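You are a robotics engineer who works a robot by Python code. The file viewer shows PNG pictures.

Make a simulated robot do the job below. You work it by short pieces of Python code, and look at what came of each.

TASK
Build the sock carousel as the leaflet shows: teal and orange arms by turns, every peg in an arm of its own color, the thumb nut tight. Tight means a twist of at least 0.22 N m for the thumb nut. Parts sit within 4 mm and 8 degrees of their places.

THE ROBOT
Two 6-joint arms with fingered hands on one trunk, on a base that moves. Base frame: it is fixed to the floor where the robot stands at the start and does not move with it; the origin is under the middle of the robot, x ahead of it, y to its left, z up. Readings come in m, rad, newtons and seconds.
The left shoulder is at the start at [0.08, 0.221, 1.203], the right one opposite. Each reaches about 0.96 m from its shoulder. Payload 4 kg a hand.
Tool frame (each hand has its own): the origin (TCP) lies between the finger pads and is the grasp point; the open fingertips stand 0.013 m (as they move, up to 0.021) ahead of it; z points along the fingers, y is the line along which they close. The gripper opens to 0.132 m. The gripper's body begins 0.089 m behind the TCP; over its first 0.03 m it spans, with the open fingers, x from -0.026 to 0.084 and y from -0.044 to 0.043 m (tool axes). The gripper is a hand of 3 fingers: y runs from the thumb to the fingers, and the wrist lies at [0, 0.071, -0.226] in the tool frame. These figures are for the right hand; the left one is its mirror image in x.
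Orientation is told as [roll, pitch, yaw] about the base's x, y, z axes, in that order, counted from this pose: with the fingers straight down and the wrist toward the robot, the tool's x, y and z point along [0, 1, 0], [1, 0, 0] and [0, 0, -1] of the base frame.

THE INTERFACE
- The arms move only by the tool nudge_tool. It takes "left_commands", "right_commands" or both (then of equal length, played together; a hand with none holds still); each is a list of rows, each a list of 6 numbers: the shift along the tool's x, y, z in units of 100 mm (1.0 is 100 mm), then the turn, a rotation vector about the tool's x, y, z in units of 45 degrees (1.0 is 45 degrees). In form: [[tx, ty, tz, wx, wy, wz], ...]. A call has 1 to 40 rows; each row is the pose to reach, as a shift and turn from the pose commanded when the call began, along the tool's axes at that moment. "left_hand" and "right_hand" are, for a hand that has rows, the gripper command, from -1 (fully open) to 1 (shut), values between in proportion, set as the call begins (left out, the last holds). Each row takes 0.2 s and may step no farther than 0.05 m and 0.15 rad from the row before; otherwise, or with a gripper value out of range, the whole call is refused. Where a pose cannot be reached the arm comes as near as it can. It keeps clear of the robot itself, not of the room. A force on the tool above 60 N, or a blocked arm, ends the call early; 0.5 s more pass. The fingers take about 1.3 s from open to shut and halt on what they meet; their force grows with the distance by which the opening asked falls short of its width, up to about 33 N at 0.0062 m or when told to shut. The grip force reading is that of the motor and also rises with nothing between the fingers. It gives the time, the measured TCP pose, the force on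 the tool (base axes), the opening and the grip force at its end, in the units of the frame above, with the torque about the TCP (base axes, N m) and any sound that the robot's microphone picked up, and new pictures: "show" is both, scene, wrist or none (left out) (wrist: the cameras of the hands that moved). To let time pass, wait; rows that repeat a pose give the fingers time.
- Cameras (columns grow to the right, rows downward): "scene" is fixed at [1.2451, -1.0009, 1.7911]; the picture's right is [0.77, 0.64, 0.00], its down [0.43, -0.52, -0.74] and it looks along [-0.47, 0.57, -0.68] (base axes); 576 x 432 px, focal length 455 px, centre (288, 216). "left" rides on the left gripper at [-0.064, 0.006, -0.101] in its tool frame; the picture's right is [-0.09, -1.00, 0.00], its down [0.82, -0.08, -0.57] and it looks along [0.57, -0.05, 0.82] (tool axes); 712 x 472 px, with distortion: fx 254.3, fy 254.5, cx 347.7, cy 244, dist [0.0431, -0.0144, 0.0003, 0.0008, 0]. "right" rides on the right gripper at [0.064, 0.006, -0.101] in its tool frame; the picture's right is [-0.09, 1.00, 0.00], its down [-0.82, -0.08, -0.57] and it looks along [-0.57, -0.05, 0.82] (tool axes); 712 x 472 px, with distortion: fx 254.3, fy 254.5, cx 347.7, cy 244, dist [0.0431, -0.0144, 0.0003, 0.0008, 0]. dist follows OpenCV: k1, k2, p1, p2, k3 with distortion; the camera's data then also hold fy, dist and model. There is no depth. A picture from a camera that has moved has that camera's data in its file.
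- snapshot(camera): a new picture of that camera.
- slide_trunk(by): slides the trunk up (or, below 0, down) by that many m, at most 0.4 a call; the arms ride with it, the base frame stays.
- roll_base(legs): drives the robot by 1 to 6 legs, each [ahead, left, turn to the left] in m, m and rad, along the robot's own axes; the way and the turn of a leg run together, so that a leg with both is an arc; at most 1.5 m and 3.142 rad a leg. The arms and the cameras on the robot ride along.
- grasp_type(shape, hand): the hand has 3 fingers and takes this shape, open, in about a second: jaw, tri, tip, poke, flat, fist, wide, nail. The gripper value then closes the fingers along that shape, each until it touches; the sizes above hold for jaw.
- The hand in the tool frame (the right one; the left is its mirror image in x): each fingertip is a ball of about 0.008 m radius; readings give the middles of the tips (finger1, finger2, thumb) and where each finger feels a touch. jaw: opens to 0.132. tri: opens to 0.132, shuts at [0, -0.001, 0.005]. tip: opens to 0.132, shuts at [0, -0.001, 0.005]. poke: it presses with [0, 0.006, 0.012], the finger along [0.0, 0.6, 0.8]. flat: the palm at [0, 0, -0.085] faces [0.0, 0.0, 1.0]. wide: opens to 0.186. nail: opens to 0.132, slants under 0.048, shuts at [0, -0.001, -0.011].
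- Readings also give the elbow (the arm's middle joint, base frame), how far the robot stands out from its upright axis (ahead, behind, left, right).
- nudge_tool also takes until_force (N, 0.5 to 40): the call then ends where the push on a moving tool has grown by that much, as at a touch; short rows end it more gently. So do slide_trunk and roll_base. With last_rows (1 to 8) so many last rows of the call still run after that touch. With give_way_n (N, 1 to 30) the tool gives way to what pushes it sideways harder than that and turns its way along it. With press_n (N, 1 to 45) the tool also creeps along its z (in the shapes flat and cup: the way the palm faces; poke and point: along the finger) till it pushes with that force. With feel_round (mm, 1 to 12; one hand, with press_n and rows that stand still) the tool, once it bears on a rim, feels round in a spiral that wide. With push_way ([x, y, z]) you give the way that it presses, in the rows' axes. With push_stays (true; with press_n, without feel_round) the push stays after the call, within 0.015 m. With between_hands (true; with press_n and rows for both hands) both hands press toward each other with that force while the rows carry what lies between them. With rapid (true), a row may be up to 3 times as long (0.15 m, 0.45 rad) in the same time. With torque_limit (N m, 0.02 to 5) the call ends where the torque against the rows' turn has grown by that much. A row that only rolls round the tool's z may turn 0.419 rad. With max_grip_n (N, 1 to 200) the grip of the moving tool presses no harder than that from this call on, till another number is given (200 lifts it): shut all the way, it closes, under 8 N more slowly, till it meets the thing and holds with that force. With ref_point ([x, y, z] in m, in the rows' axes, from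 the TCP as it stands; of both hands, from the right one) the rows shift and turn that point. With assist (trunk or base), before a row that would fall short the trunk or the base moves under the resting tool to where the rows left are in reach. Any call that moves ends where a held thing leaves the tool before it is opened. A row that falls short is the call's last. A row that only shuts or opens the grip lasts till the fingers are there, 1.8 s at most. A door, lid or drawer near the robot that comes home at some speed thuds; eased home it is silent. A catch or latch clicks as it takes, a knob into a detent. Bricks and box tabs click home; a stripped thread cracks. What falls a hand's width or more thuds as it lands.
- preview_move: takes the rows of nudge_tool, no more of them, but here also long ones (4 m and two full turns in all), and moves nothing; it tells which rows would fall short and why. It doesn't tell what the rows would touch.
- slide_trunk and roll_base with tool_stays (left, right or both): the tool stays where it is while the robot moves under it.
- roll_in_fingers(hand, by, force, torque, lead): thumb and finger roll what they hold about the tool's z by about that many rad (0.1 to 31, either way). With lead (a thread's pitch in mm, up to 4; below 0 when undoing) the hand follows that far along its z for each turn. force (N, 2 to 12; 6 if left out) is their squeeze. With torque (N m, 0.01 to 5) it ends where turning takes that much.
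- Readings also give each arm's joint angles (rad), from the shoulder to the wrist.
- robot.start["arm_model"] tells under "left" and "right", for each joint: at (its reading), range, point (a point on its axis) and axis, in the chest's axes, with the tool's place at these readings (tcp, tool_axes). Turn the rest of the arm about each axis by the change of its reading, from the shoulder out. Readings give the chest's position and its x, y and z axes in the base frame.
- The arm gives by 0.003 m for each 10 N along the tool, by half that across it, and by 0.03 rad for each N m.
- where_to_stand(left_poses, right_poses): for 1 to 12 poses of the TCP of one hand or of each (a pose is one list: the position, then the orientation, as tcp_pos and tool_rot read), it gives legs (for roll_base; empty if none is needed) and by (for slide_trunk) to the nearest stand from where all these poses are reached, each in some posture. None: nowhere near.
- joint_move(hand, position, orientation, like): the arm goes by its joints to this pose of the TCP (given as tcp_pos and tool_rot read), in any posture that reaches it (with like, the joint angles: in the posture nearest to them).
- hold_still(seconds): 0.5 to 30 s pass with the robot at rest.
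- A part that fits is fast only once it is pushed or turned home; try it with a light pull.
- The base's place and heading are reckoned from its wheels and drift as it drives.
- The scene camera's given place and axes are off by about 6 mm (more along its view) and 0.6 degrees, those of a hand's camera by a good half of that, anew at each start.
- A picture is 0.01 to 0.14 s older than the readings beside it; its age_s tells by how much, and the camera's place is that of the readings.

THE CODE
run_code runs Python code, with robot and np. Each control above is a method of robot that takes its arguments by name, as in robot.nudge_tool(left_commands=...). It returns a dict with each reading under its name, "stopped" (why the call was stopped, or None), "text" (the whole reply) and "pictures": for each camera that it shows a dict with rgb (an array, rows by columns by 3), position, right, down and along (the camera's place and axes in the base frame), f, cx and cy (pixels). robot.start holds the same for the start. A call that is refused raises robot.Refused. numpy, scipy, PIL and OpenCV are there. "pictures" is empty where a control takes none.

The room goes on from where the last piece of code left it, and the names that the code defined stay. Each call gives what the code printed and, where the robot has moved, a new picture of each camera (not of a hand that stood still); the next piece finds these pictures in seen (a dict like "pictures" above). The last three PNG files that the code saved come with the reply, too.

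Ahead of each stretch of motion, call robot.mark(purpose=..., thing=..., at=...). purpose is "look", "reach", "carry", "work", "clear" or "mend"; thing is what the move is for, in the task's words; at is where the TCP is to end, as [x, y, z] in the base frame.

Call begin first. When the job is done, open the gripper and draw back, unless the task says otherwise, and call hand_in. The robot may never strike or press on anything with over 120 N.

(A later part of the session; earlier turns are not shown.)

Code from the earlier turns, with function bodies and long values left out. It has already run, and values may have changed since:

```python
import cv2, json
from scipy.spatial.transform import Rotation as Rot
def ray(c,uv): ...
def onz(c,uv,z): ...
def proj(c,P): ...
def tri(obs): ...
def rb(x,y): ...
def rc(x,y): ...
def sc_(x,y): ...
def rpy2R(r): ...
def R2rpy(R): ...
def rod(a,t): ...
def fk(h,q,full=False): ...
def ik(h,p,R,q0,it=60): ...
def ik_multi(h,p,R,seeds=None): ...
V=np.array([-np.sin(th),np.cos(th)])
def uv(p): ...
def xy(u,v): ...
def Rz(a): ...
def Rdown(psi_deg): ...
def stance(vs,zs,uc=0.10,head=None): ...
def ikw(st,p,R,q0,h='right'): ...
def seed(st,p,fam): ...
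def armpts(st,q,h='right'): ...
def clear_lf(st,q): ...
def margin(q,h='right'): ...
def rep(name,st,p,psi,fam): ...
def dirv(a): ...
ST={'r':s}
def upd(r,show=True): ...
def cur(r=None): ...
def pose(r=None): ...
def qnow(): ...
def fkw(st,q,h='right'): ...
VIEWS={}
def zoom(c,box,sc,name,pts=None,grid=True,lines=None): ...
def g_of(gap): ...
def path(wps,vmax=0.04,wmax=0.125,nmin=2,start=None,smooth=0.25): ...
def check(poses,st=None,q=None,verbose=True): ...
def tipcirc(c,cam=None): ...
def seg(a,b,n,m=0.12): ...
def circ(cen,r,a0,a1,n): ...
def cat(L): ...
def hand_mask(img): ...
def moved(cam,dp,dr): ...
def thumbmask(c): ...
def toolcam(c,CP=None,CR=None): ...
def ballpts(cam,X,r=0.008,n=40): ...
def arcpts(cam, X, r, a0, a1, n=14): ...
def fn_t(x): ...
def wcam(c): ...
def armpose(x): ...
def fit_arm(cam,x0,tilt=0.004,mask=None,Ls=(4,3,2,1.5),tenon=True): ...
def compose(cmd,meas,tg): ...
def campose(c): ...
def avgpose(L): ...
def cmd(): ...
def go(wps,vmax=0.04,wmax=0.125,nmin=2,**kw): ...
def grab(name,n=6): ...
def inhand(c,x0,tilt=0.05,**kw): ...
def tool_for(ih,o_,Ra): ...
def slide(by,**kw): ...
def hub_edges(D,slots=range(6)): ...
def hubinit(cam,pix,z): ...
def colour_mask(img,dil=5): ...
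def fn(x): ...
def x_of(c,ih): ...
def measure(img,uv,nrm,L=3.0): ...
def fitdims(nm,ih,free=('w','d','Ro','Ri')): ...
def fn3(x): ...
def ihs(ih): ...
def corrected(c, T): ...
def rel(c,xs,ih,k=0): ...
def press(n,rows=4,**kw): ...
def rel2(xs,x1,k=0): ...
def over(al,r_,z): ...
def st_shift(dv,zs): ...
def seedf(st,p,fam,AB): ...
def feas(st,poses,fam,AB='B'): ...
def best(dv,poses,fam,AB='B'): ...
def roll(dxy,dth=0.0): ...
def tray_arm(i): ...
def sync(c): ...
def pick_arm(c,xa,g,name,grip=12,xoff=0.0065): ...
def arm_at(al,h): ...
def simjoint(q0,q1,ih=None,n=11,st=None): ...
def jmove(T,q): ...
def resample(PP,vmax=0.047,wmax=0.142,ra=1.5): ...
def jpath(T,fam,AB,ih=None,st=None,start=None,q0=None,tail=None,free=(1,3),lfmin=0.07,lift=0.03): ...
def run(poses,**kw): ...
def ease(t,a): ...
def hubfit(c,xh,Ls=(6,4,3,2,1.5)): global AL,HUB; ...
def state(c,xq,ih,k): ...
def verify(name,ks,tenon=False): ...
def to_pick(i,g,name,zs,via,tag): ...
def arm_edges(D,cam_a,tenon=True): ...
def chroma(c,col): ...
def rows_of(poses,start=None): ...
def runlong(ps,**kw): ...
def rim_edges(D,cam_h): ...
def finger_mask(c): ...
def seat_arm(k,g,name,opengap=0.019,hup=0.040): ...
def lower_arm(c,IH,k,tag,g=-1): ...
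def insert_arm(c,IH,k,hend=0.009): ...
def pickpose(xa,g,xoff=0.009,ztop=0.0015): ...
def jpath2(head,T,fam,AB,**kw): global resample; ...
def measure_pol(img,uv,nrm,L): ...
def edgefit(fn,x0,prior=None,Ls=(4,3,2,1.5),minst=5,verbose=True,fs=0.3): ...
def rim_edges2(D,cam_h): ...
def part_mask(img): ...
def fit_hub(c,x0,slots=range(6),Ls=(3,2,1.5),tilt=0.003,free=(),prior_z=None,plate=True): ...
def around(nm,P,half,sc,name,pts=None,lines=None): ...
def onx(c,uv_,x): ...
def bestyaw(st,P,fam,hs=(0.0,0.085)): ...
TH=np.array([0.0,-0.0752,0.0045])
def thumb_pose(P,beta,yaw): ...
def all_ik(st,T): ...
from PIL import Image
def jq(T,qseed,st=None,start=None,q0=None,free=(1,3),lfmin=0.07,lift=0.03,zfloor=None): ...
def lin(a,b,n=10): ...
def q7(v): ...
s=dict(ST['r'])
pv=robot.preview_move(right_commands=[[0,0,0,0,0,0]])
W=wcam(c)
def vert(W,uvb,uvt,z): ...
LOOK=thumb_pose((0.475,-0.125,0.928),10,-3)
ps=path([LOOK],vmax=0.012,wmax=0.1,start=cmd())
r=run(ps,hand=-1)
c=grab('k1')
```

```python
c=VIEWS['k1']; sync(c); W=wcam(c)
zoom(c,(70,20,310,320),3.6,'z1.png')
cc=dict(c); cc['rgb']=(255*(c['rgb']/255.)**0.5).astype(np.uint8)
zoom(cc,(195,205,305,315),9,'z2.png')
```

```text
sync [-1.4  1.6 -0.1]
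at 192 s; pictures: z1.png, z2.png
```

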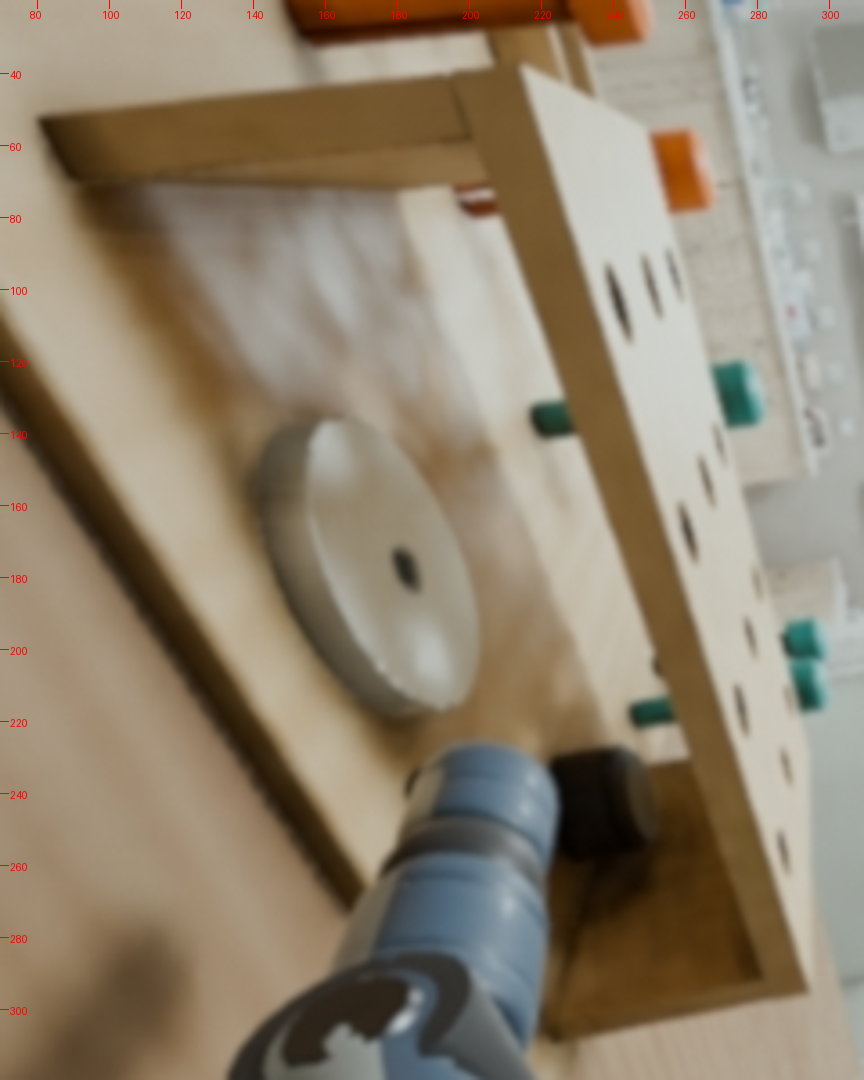

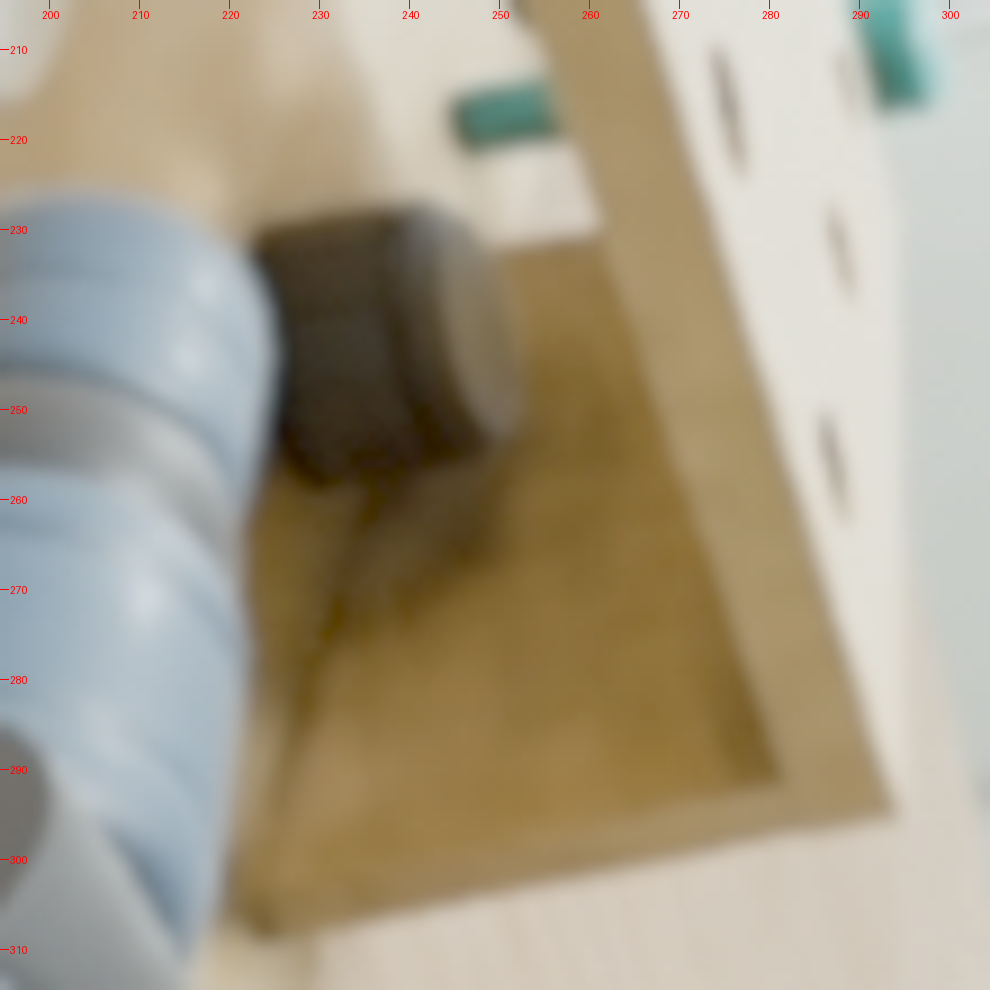

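```python
W0=wcam(VIEWS['k0']); W1=wcam(VIEWS['k1'])
print('foot',tri([(W0,(92,218)),(W1,(80,52.5))]))
print('top',tri([(W0,(189,201.5)),(W1,(214,37.5))]))
print('far top',tri([(W0,(223,158)),(W1,(249,56))]))
print('hole',tri([(W0,(167.7,274)),(W1,(182,177.8))]))
for z in (0.888,0.89,0.892):
    print(z,'foot',onz(W1,(80,52.5),z).round(4),'in',onz(W1,(90,70),z).round(4),'foot2',onz(W1,(223.5,309),z).round(4),'top2',vert(W1,(223.5,309),(294,295.5),z).round(4),onz(W1,(294,295.5),z+0.064).round(4),'under2',onz(W1,(281.5,291.5),z+0.055).round(4),'cap',onz(W1,(182,177.8),z+0.008).round(4))
    b1=onz(W1,(223,230.5),z); b2=onz(W1,(230,258.5),z); print('  nut base L/R',b1.round(4),b2.round(4),np.linalg.norm(b1-b2).round(4),'centre',((b1+b2)/2).round(4))
    m=(b1+b2)/2; v=ray(W1,(248,241)); o=W1['position']; t=(m[:2]-o[:2])@v[:2]/(v[:2]@v[:2]); print('  top',(o+v*t).round(4))
# nut triangulation with far view
Wa=wcam(VIEWS['a1m']); print(tri([(W1,(248,241)),(Wa,(369,400))]))
print(TH, pose()[0]+pose()[1]@TH)
```

```text
foot (array([ 0.536 , -0.0434,  0.8883]), [array([-1.5,  0.1]), array([2.1, 0.5])])
top (array([ 0.5361, -0.0424,  0.9526]), [array([-1.2, -0.2]), array([1.6, 0.7])])
far top (array([ 0.668 , -0.0523,  0.9517]), [array([-0.8, -0.2]), array([0.9, 0.4])])
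hole (array([ 0.553 , -0.1167,  0.897 ]), [array([-1.2,  0. ]), array([1.5, 0.2])])
0.888 foot [ 0.5352 -0.0431  0.888 ] in [ 0.5352 -0.0503  0.888 ] foot2 [ 0.5259 -0.2313  0.888 ] top2 [ 0.5255 -0.2316  0.9524] [ 0.5275 -0.2337  0.952 ] under2 [ 0.5243 -0.2219  0.943 ] cap [ 0.5532 -0.1165  0.896 ]
  nut base L/R [ 0.5976 -0.1914  0.888 ] [ 0.5834 -0.2183  0.888 ] 0.0304 centre [ 0.5905 -0.2049  0.888 ]
  top [ 0.5905 -0.2049  0.91  ]
0.89 foot [ 0.5316 -0.0432  0.89  ] in [ 0.5316 -0.0503  0.89  ] foot2 [ 0.5225 -0.2277  0.89  ] top2 [ 0.5222 -0.228   0.9531] [ 0.518  -0.2235  0.954 ] under2 [ 0.5168 -0.2143  0.945 ] cap [ 0.5489 -0.115   0.898 ]
  nut base L/R [ 0.5927 -0.1886  0.89  ] [ 0.5788 -0.215   0.89  ] 0.0298 centre [ 0.5858 -0.2018  0.89  ]
  top [ 0.5858 -0.2018  0.9116]
0.892 foot [ 0.528  -0.0434  0.892 ] in [ 0.528  -0.0503  0.892 ] foot2 [ 0.5191 -0.2241  0.892 ] top2 [ 0.5188 -0.2244  0.9538] [ 0.5085 -0.2134  0.956 ] under2 [ 0.5094 -0.2067  0.947 ] cap [ 0.5446 -0.1136  0.9   ]
  nut base L/R [ 0.5879 -0.1858  0.892 ] [ 0.5743 -0.2116  0.892 ] 0.0292 centre [ 0.5811 -0.1987  0.892 ]
  top [ 0.5811 -0.1987  0.9132]
(array([ 0.5971, -0.21  ,  0.9082]), [array([0.5, 0.5]), array([-0.5, -0.4])])
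[ 0.     -0.0752  0.0045] [ 0.473  -0.1229  0.9279]
at 192 s; pictures: none, as the robot has not moved
```

```python
ct=toolcam(VIEWS['k1'])
for uv_ in [(205,227),(225,245),(222,262),(222,280),(216,310),(232,345),(249,415),(184,245),(176,262),(165,285),(134,320),(140,345),(137,470)]:
    v=ray(ct,uv_); o=ct['position']; X=o+v*(-o[0]/v[0]); print(uv_,X[1:].round(4))
CAP=np.array([0.553,-0.1165,0.8965]); NUT=np.array([0.590,-0.204,0.910])
T=thumb_pose(CAP+[0,0,0.0135],7,-3)
robot.mark(purpose='reach',thing='cap under the peg rack',at=[float(v) for v in T[0]])
mid=thumb_pose(CAP+[-0.03,-0.002,0.019],8,-3)
r=go([mid,T],vmax=0.018,wmax=0.1)
c=grab('k2'); zoom(c,(110,120,330,360),4,'z1.png')
```

```text
(205, 227) [-0.0816  0.0199]
(225, 245) [-0.062  -0.0005]
(222, 262) [-0.0577 -0.0144]
(222, 280) [-0.0526 -0.0268]
(216, 310) [-0.0481 -0.0429]
(232, 345) [-0.0365 -0.0577]
(249, 415) [-0.0247 -0.0774]
(184, 245) [-0.0844  0.0025]
(176, 262) [-0.0805 -0.0117]
(165, 285) [-0.0763 -0.0272]
(134, 320) [-0.0769 -0.0448]
(140, 345) [-0.0674 -0.0554]
(137, 470) [-0.0462 -0.0868]
check n=7 err=0.0001 margin=0.41 leaflet=0.123 dq=0.08 qend=[-0.68 -0.3   1.45 -1.06 -1.29  1.89]
t=194.1 stop=None tcp=[0.5385, -0.1151, 0.983] rot=[3.138, -1.45, 3.092] F=[0.6, 1.1, -0.4] M=[0.01, 0.02, 0.01] gap=0.132 grip=0.0 base=[0.0706, -0.2211, 0.755] chest=[0.0696, -0.218, 1.5691] q=[-0.686, -0.3, 0.0, 1.454, -1.056, -1.288, 1.894]
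   read-cmd mm [-0.9  0.7 -1.1] mrad [ 1.  1. -1.]
at 194 s; pictures: scene, right, z1.png
```

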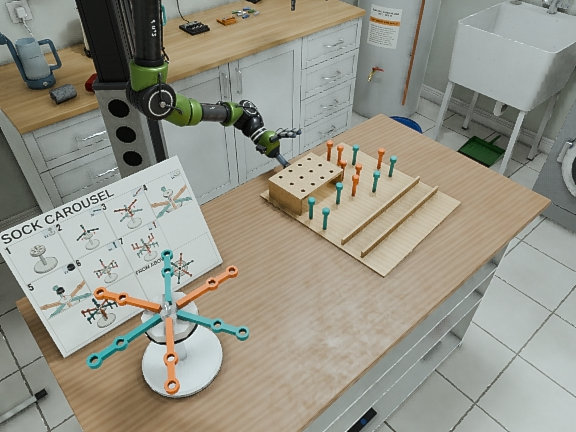

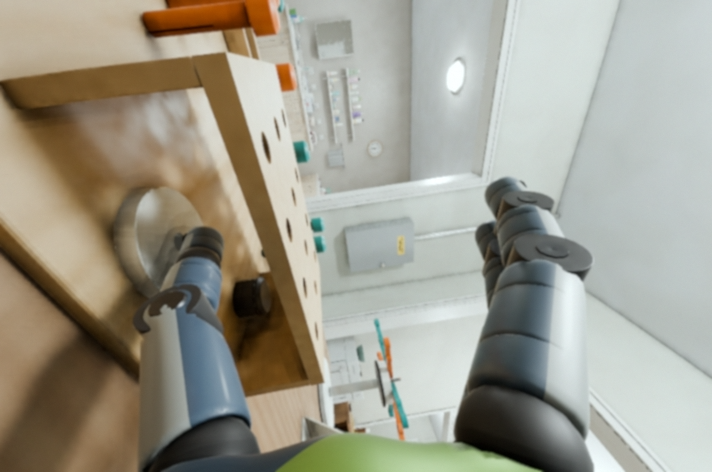

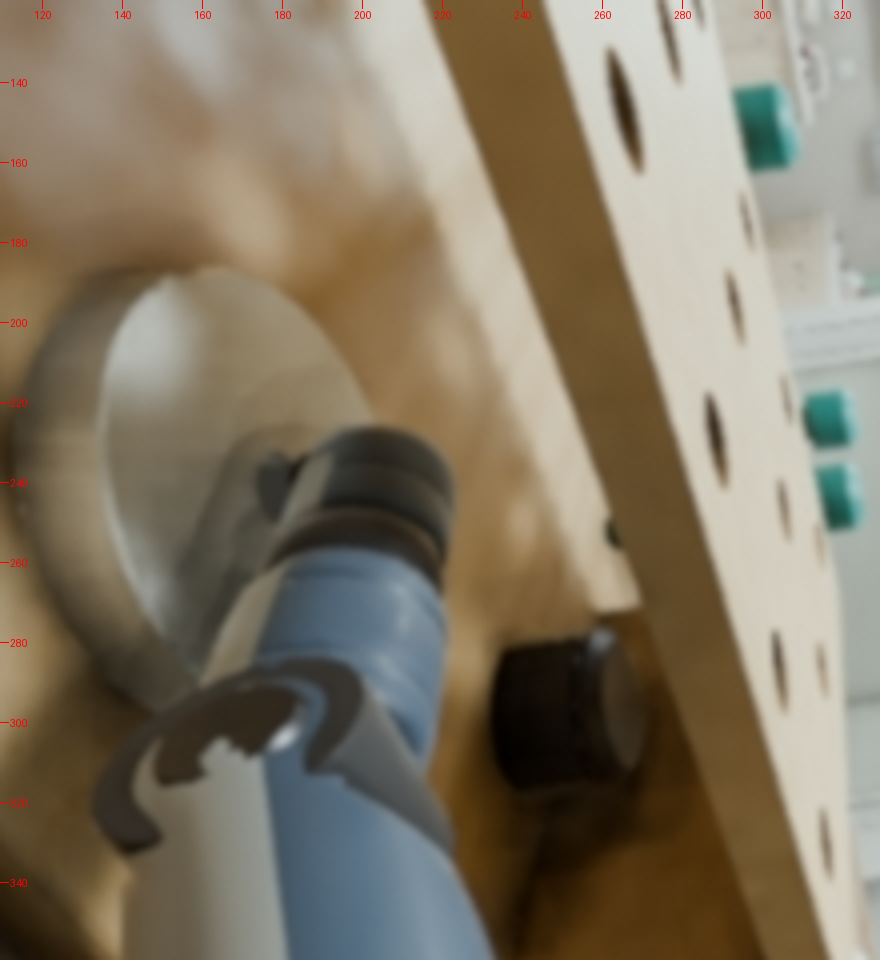

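```python
c=VIEWS['k2']; sync(c); W2=wcam(c)
print('nut top',tri([(W1,(248,241)),(W2,(265.5,297))]))
print('cap hole',tri([(W1,(182,177.8)),(W2,(178,240.5))]), onz(W2,(178,240.5),0.8965))
c0=cmd(); tip=c0[0]+c0[1]@TH; print('tip',tip)
end=(c0[0]+np.r_[0.466-tip[0],-0.108-tip[1],0],c0[1])
ps=[c0]*3+path([end],vmax=0.007,start=c0)
print(len(ps))
robot.mark(purpose='work',thing='cap: draw it out from under the rack',at=[float(v) for v in end[0]+[0,0,-0.009]])
way=(c0[1].T@np.array([0,0,-1.])).round(4).tolist()
r=run(ps,press_n=3,push_way=way)
print(r['text'].split('\n')[-3:])
c=grab('k3'); zoom(c,(90,100,330,380),3.5,'z1.png')
print('tip',pose()[0]+pose()[1]@TH)
```

```text
sync [ 0.3  0.3 -1.5]
nut top (array([ 0.5926, -0.2063,  0.9096]), [array([ 0.2, -0. ]), array([-0.3,  0. ])])
cap hole (array([ 0.562 , -0.1192,  0.8915]), [array([-0.7, -0.2]), array([1. , 0.2])]) [ 0.5541 -0.1141  0.8965]
tip [ 0.5532 -0.1162  0.9085]
18
check n=18 err=0.0001 margin=0.43 leaflet=0.133 dq=0.03 qend=[-1.06 -0.26  1.42 -0.93 -1.58  2.07]
t=198.2 stop=None tcp=[0.4532, -0.1081, 0.9728] rot=[3.136, -1.452, 3.096] F=[0.1, -0.1, 0.3] M=[-0.01, -0.04, 0.03] gap=0.132 grip=0.1 base=[0.0706, -0.2211, 0.755] chest=[0.0694, -0.218, 1.5691] q=[-1.065, -0.253, 0.0, 1.381, -0.927, -1.56, 2.105]
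   read-cmd mm [0. 0. 0.] mrad [1. 2. 3.]
['stands out: [0.616, 0.29, 0.706, 0.351]', 'chest position: [0.0694, -0.218, 1.5691]', 'chest axes: [[0.7265, 0.6872, -0.0017], [-0.6872, 0.7265, -0.0012], [0.0005, 0.002, 1.0]]']
tip [ 0.4666 -0.1087  0.8987]
at 198 s; pictures: scene, right, z1.png
```

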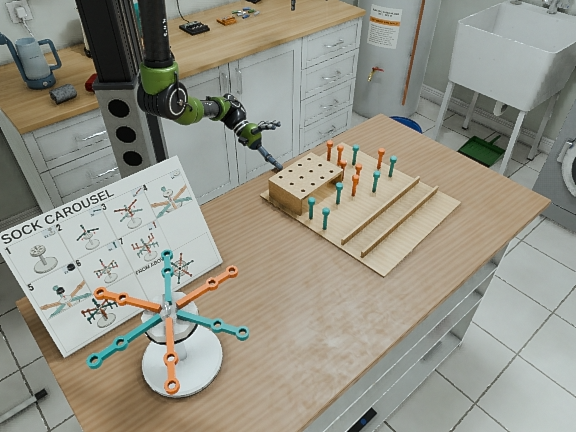

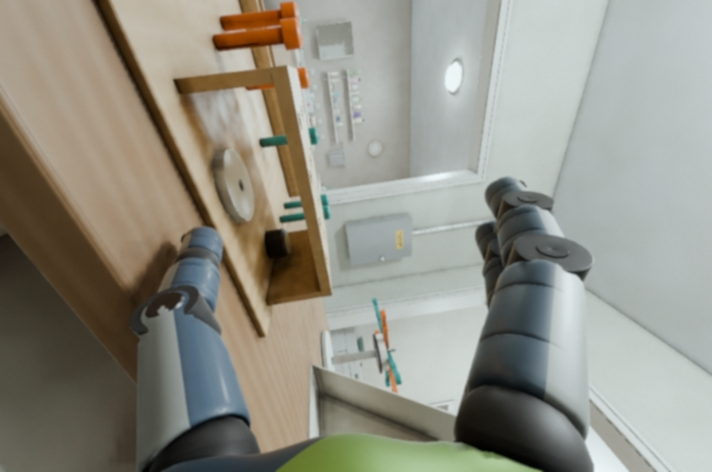

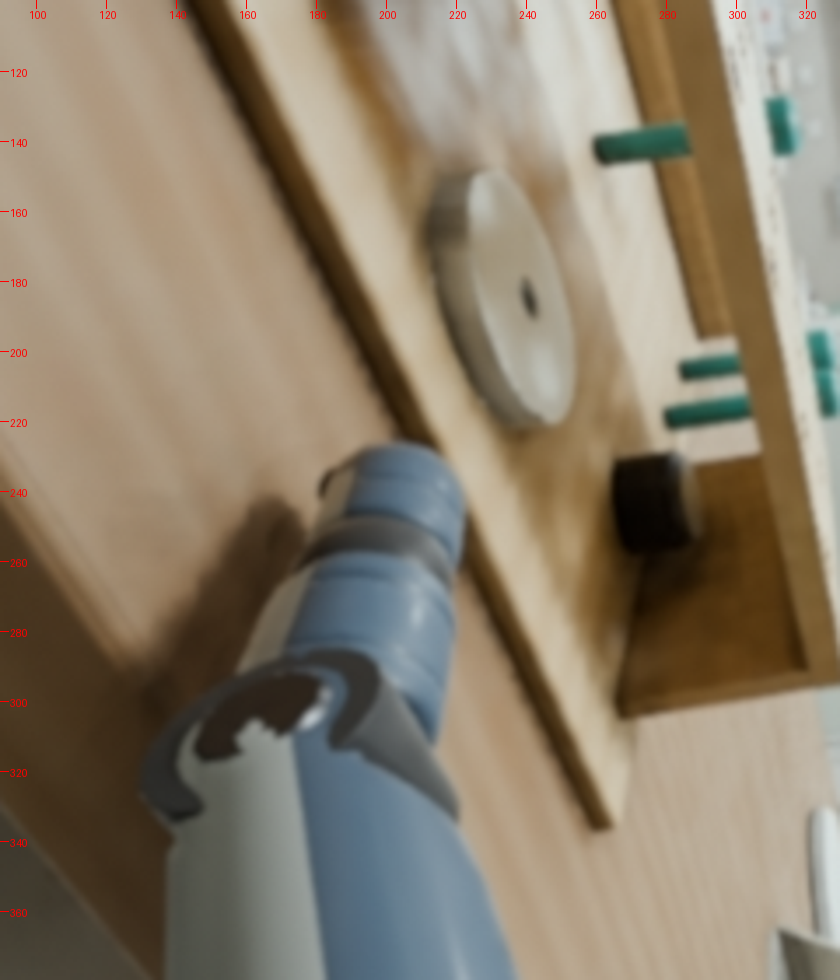

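```python
print(ST['r']['text'])
c=VIEWS['k3']; sync(c); W3=wcam(c)
print('cap',onz(W3,(240.7,184.6),0.8965),'rack foot2',onz(W3,(267,304.5),0.8885),'nut',tri([(W3,(286.5,241)),(W2,(265.5,297))]))
print(tri([(W3,(240.7,184.6)),(W1,(182,177.8))]))
print(tri([(W3,(267,304.5)),(W1,(223.5,309))]))
zoom(c,(160,205,240,285),12,'z1.png')
```

```text
clock: 198.2
left_tcp_pos: [-0.0173, 0.6453, 1.1224]
left_tool_rot: [0.373, -0.341, 0.691]
left_ft_force: [-1.0, -0.4, -0.5]
left_moment: [0.04, -0.02, 0.03]
left_finger_gap: 0.1318
left_gripper_force: 0.0
left_shape: jaw
left_fingertips: [[-0.0123, 0.0742, 0.0046], [0.0125, 0.0736, 0.0056], [0.0002, -0.075, 0.0043]]
left_joint angles: [0.714, 0.611, 0.0, 1.25, -0.503, -1.89, -0.744]
left_elbow: [-0.0051, 0.2396, 1.2837]
right_tcp_pos: [0.4532, -0.1081, 0.9728]
right_tool_rot: [3.136, -1.452, 3.096]
right_ft_force: [0.1, -0.1, 0.3]
right_moment: [-0.01, -0.04, 0.03]
right_finger_gap: 0.132
right_gripper_force: 0.1
right_shape: jaw
right_fingertips: [[0.0118, 0.0738, 0.005], [-0.0122, 0.0741, 0.0062], [-0.0001, -0.0764, 0.0049]]
right_joint angles: [-1.065, -0.253, 0.0, 1.381, -0.927, -1.56, 2.105]
right_elbow: [0.2918, -0.3827, 1.1969]
right joints allow a turn about the tool's z of: [0.873, -0.873]
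trunk travel left (down, up): [-0.822, 0.018]
robot x, y, heading: [0.0706, -0.2211, 0.755]
stands out: [0.616, 0.29, 0.706, 0.351]
chest position: [0.0694, -0.218, 1.5691]
chest axes: [[0.7265, 0.6872, -0.0017], [-0.6872, 0.7265, -0.0012], [0.0005, 0.002, 1.0]]
sync [-0.   0.5 -0.7]
cap [ 0.5545 -0.1161  0.8965] rack foot2 [ 0.5273 -0.2318  0.8885] nut (array([ 0.5884, -0.2017,  0.9113]), [array([0.3, 0.1]), array([-0.4, -0.1])])
(array([ 0.551 , -0.1152,  0.8974]), [array([-0.2,  0.7]), array([ 0.1, -0.8])])
(array([ 0.5222, -0.2267,  0.8905]), [array([-0.1,  0.5]), array([ 0.1, -0.5])])
at 198 s; pictures: z1.png
```

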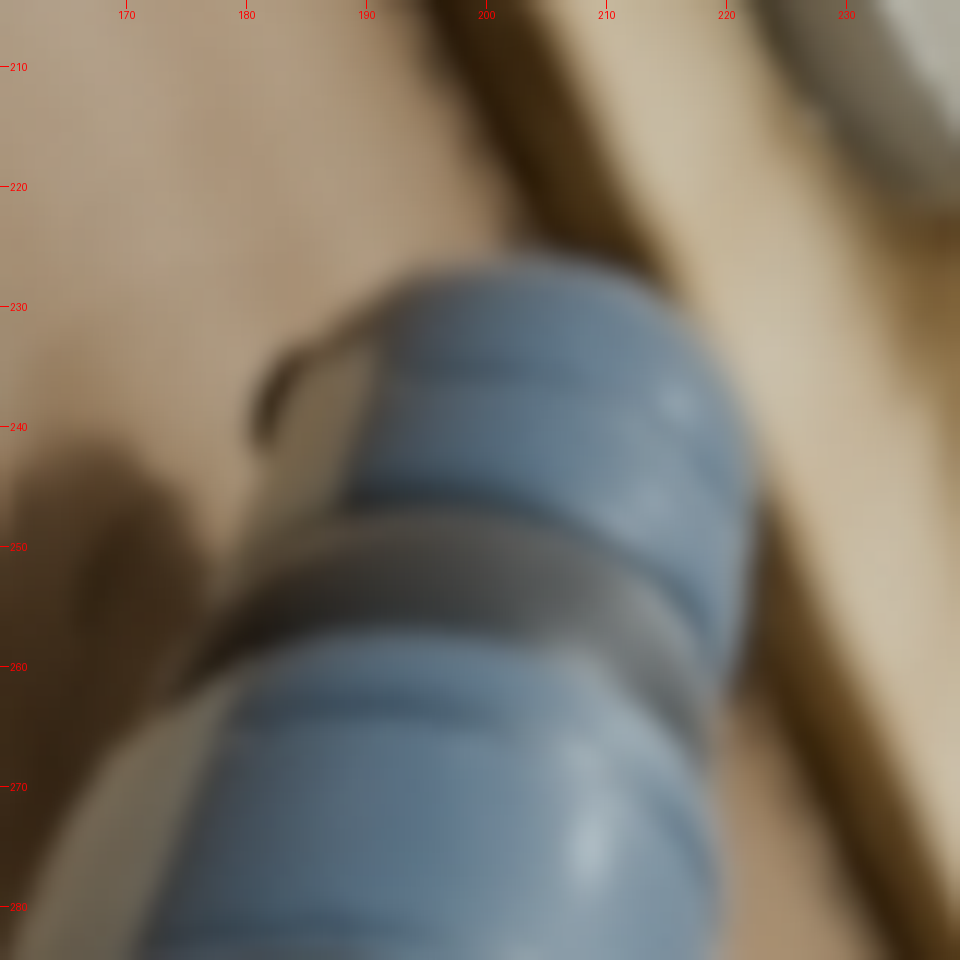

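```python
TH=np.array([0,-0.076,0.0047])
CAP=np.array([0.5535,-0.116,0.8965])
T=thumb_pose(CAP+[0,0,0.0115],7,-3)
robot.mark(purpose='mend',thing='cap: set the thumb on it again',at=[float(v) for v in T[0]])
mid=thumb_pose(CAP+[-0.055,0.004,0.018],7,-3)
r=go([mid,T],vmax=0.022,wmax=0.1)
r=go([(T[0]+[0,0,-0.008],T[1])],vmax=0.0015,until_force=3)
print('tip',pose()[0]+pose()[1]@TH,r['right_fingertips'],[ (k,r[k]) for k in r if 'touch' in k])
c=grab('k4'); zoom(c,(110,150,270,330),5,'z1.png')
```

```text
check n=7 err=0.0001 margin=0.46 leaflet=0.133 dq=0.08 qend=[-0.68 -0.29  1.44 -1.06 -1.29  1.89]
t=200.0 stop=None tcp=[0.5383, -0.1143, 0.9846] rot=[3.139, -1.451, 3.094] F=[0.4, 0.0, 0.1] M=[0.03, -0.01, -0.01] gap=0.132 grip=0.0 base=[0.0706, -0.2211, 0.755] chest=[0.0696, -0.218, 1.5691] q=[-0.691, -0.3, 0.0, 1.454, -1.054, -1.292, 1.895]
   read-cmd mm [-1.3  1.   1.7] mrad [0. 2. 2.]
check n=8 err=0.0000 margin=0.72 leaflet=0.149 dq=0.01 qend=[-0.68 -0.28  1.41 -1.06 -1.27  1.91]
t=202.3 stop=stopped in row 8 (right hand): the force on the tool changed by as much as was asked; the commanded pose now lies on the row's line, as far along as the tool got tcp=[0.5383, -0.1151, 0.9773] rot=[-3.141, -1.447, 3.09] F=[0.9, -1.0, 4.8] M=[-0.03, -0.09, -0.03] gap=0.1321 grip=0.1 base=[0.0706, -0.2211, 0.755] chest=[0.0692, -0.2183, 1.5692] q=[-0.689, -0.288, 0.0, 1.421, -1.063, -1.281, 1.913]
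    right_touch : [None, None, [-0.0003, -0.0811, 0.0018]]
    stopped in row 8 (right hand) : the force on the tool changed by as much as was asked; the commanded pose now lies on the row's line, as far along as the tool got
   read-cmd mm [-1.3  0.2  0. ] mrad [-0. -2.  1.]
tip [ 0.5523 -0.1158  0.9025] [[0.0118, 0.0738, 0.005], [-0.0122, 0.0741, 0.0062], [0.0004, -0.0735, 0.0051]] [('right_touch', [None, None, [-0.0003, -0.0811, 0.0018]])]
at 202 s; pictures: scene, right, z1.png
```

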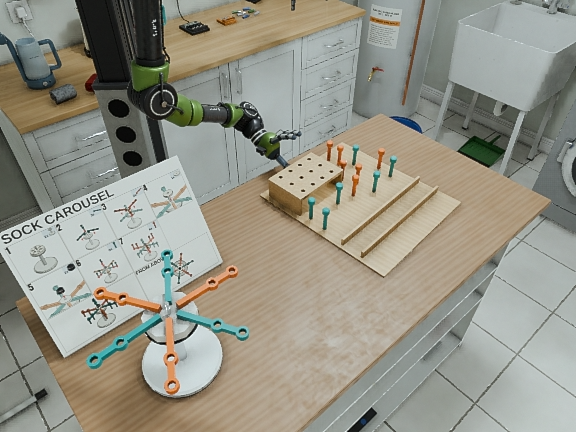

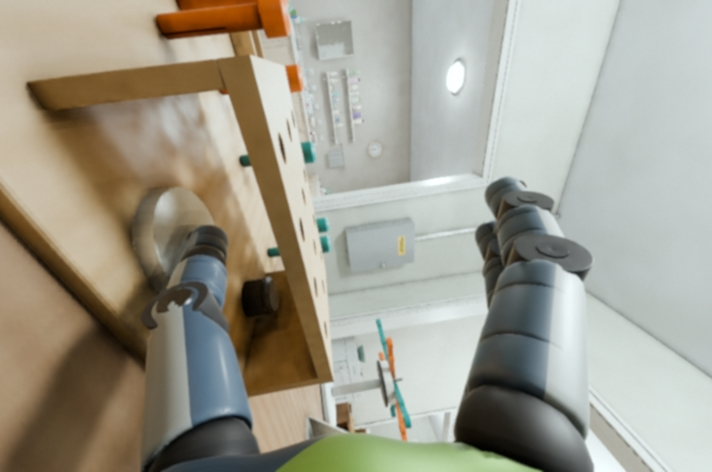

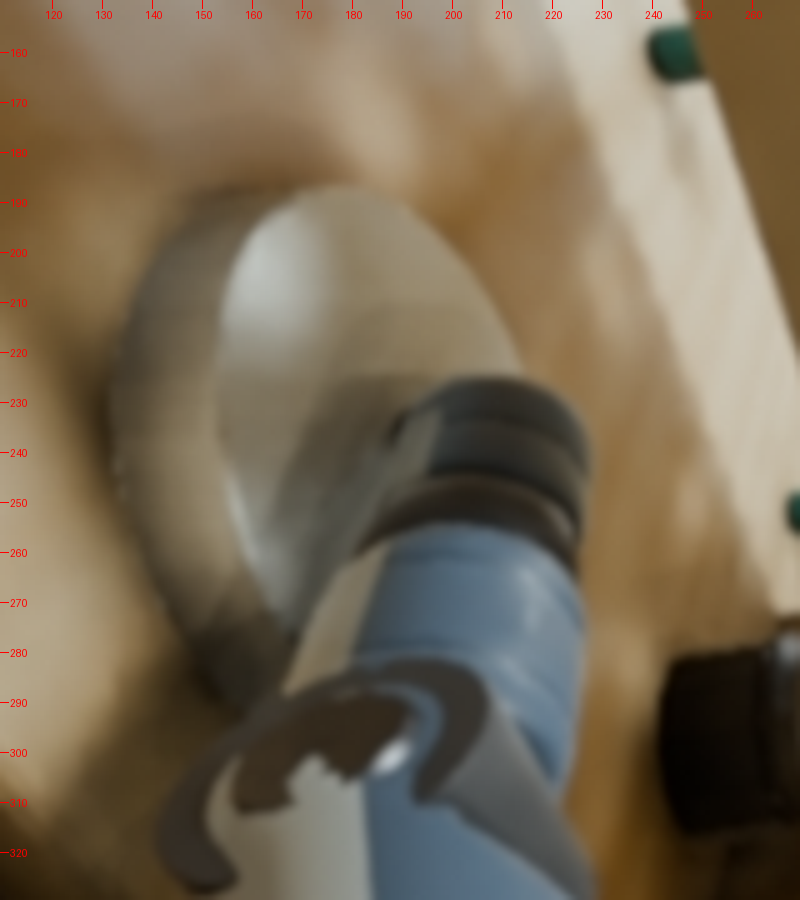

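```python
c0=cmd(); tip=c0[0]+c0[1]@TH
d=np.r_[0.466-tip[0],-0.108-tip[1],0]; d/=np.linalg.norm(d)
end=(c0[0]+0.022*d,c0[1])
ps=path([end],vmax=0.007,start=c0)
robot.mark(purpose='work',thing='cap: draw it out from under the rack',at=[0.453,-0.108,0.972])
way=(c0[1].T@np.array([0,0,-1.])).round(4).tolist()
r=run(ps,press_n=4,push_way=way)
c=grab('k5'); zoom(c,(110,150,270,330),5,'z1.png')
print('tip',pose()[0]+pose()[1]@TH)
```

```text
check n=6 err=0.0001 margin=0.65 leaflet=0.143 dq=0.02 qend=[-0.78 -0.28  1.42 -1.03 -1.35  1.95]
t=203.9 stop=None tcp=[0.5181, -0.1131, 0.9792] rot=[3.126, -1.44, 3.104] F=[1.8, 0.2, 6.4] M=[0.02, -0.22, -0.04] gap=0.1317 grip=0.0 base=[0.0706, -0.2211, 0.755] chest=[0.0692, -0.2181, 1.5692] q=[-0.784, -0.29, 0.0, 1.424, -1.038, -1.358, 1.958]
    right_touch : [None, None, [0.0, -0.0828, 0.0009]]
   read-cmd mm [0. 0. 0.] mrad [ 2. -9. -1.]
tip [ 0.5327 -0.1137  0.9045]
at 204 s; pictures: scene, right, z1.png
```

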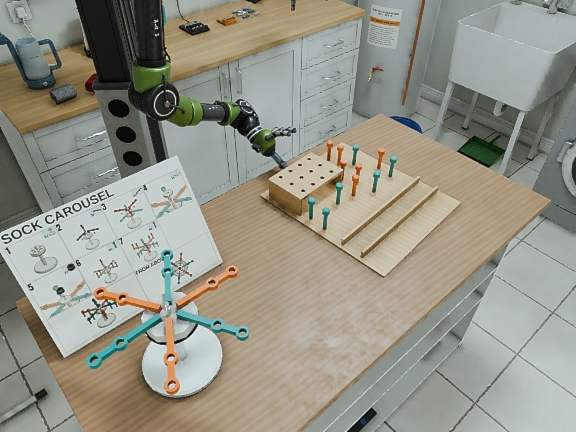

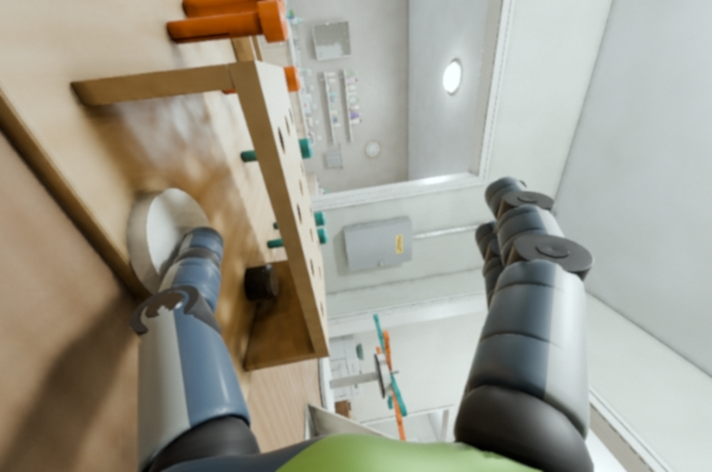

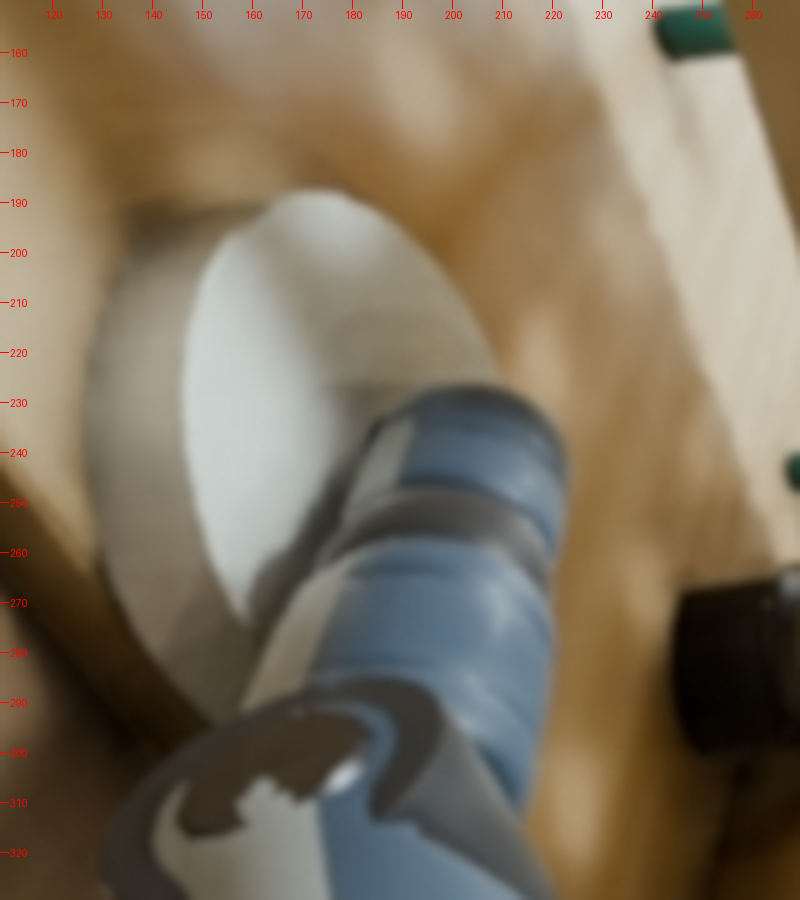

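```python
c0=cmd()
end=(c0[0]+np.r_[0.465-0.5327,-0.108+0.1137,0],c0[1])
ps=path([end],vmax=0.006,start=c0)
r=run(ps,press_n=4,push_way=way)
c=grab('k6'); zoom(c,(90,130,300,360),4,'z1.png')
print('tip',pose()[0]+pose()[1]@TH)
```

```text
check n=14 err=0.0001 margin=0.43 leaflet=0.134 dq=0.02 qend=[-1.07 -0.25  1.4  -0.93 -1.58  2.09]
t=207.3 stop=None tcp=[0.4498, -0.1066, 0.9761] rot=[3.135, -1.449, 3.097] F=[0.8, -0.2, -0.5] M=[0.07, 0.02, 0.0] gap=0.132 grip=0.0 base=[0.0706, -0.2211, 0.755] chest=[0.0695, -0.2179, 1.5691] q=[-1.079, -0.257, 0.0, 1.396, -0.922, -1.58, 2.103]
   read-cmd mm [0. 0. 0.] mrad [1. 0. 1.]
tip [ 0.4637 -0.1073  0.9012]
at 207 s; pictures: scene, right, z1.png
```

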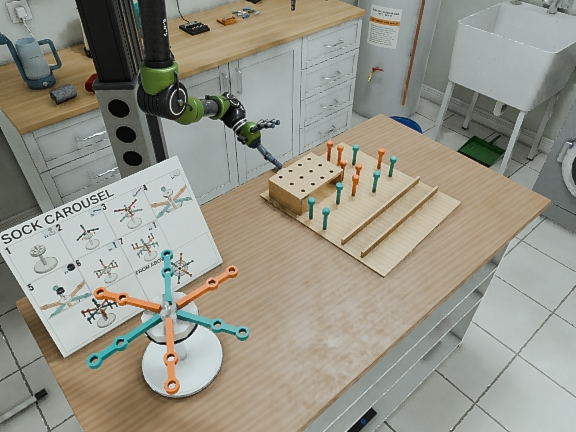

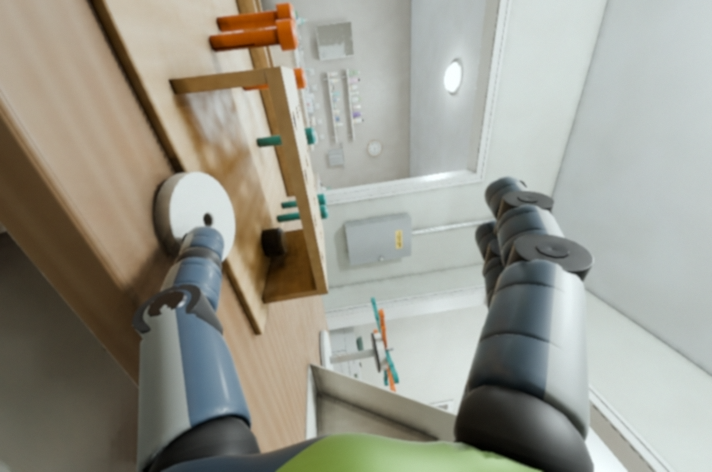

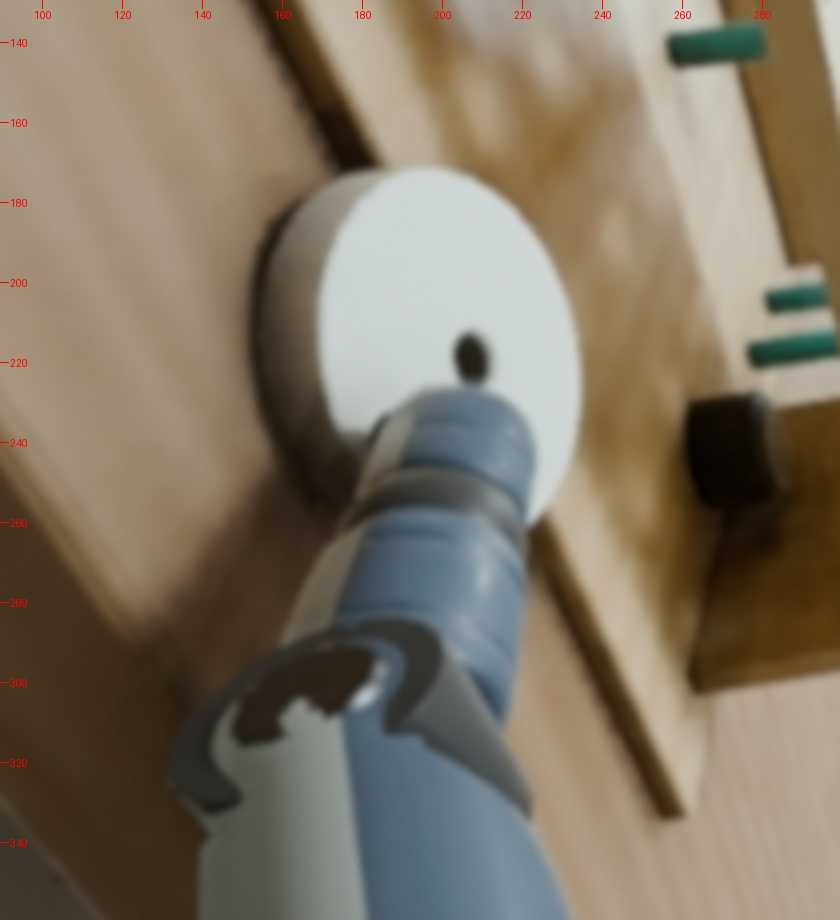

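```python
c=VIEWS['k6']; sync(c); W6=wcam(c)
def capmodel(x,W,mask,r=None):
    cen=x[:3]; R=Rot.from_rotvec([x[3],x[4],0]).as_matrix(); r=x[5]; th=x[6]
    a=np.linspace(0,2*np.pi,72,endpoint=False); E=np.c_[np.cos(a),np.sin(a),0*a]; Tn=np.c_[-np.sin(a),np.cos(a),0*a]
    out=[(W,cen+r*E@R.T,Tn@R.T,mask)]
    return out
m=np.zeros((472,712),np.uint8); cv2.fillPoly(m,[np.array([[175,228],[228,222],[228,270],[240,340],[120,340],[160,270]])],1); m=m>0
x0=np.r_[onz(W6,(207.3,219),0.896),0,-0.08,0.03,0.008]
x=edgefit(lambda x:capmodel(x,W6,m),x0,prior=lambda x:np.r_[(x[5]-0.03)/0.0001,(x[6]-0.008)/0.001],Ls=(6,4,3,2))
print(x.round(4), proj(W6,x[:3]))
zoom(c,(140,150,260,280),7,'z1.png',pts=ST['used'])
# radius from the flat cap in k1 / k0
for nm in ('k0','k1','k3'):
    Wn=wcam(VIEWS[nm]); xx=edgefit(lambda x:capmodel(x,Wn,None),np.r_[CAP,0,0,0.03,0.008],prior=lambda x:np.r_[(x[2]-0.8965)/0.0001,(x[6]-0.008)/0.001,x[3]/0.001,x[4]/0.001],Ls=(4,3,2)); print(nm,xx.round(4))
print('tray edge',onz(W6,(185,171),0.8885),onz(W6,(261,333),0.8885),'foot',vert(W6,(254.5,334),(261,333),0.884))
```

```text
sync [-0.5 -1.   0.2]
fit n=49 med=0.07 in=1.00
[ 0.5002 -0.1164  0.8899 -0.0303 -0.2016  0.03    0.008 ] [207.9818 219.7757]
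fit n=72 med=0.24 in=0.89
k0 [ 0.5549 -0.1188  0.8965 -0.0001 -0.0001  0.029   0.008 ]
fit n=72 med=0.23 in=0.81
k1 [ 0.5524 -0.116   0.8965 -0.0001 -0.0001  0.0284  0.008 ]
fit n=71 med=0.23 in=0.86
k3 [ 0.5536 -0.1158  0.8965 -0.0001 -0.0001  0.0288  0.008 ]
tray edge [ 0.5049 -0.0853  0.8885] [ 0.4972 -0.2397  0.8885] foot [ 0.4946 -0.2362  0.8899]
at 207 s; pictures: z1.png
```

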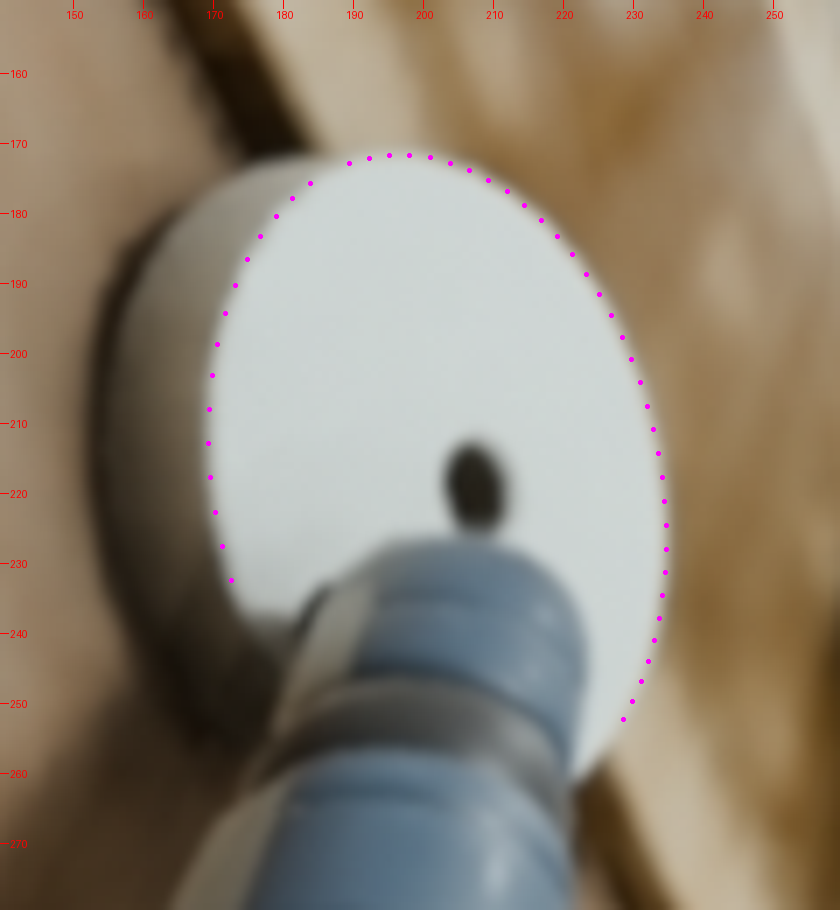

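```python
x=edgefit(lambda x:capmodel(x,W6,m),np.r_[0.49,-0.111,0.895,-0.03,-0.2,0.028,0.008],prior=lambda x:np.r_[(x[5]-0.0283)/0.00001,(x[6]-0.008)/0.001],Ls=(4,3,2)); print(x.round(4)); CAPX=x
NUT=np.array([0.5905,-0.204,0.9105])
w1=thumb_pose((0.462,-0.118,0.924),9,-3)
w2=thumb_pose((0.485,-0.192,0.926),19,-6)
w3=thumb_pose((0.555,-0.200,0.9235),19,-6)
robot.mark(purpose='reach',thing='thumb nut under the peg rack',at=[float(v) for v in thumb_pose(NUT+[0.006,0,0.0085],19,-6)[0]])
r=go([w1,w2,w3],vmax=0.022,wmax=0.1)
c=grab('k7'); cc=dict(c); cc['rgb']=(255*(c['rgb']/255.)**0.6).astype(np.uint8); zoom(cc,(120,130,330,360),4,'z1.png')
print('tip',pose()[0]+pose()[1]@TH,r['right_fingertips'])
```

```text
fit n=49 med=0.07 in=1.00
[ 0.4916 -0.1117  0.8944 -0.0303 -0.2016  0.0283  0.008 ]
check n=10 err=0.0000 margin=0.32 leaflet=0.110 dq=0.13 qend=[-0.73 -0.39  1.38 -1.25 -1.39  2.13]
t=209.7 stop=None tcp=[0.5274, -0.1966, 0.9943] rot=[-3.138, -1.235, 3.038] F=[-0.5, 0.4, 0.4] M=[0.04, 0.0, -0.01] gap=0.132 grip=0.1 base=[0.0706, -0.2211, 0.755] chest=[0.0695, -0.2183, 1.5691] q=[-0.731, -0.4, 0.0, 1.377, -1.258, -1.386, 2.14]
   read-cmd mm [1.4 0.3 0.5] mrad [-2. -4.  5.]
tip [ 0.5567 -0.1996  0.9241] [[0.0118, 0.0738, 0.005], [-0.0122, 0.0741, 0.0062], [0.0001, -0.0755, 0.0037]]
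at 210 s; pictures: scene, right, z1.png
```

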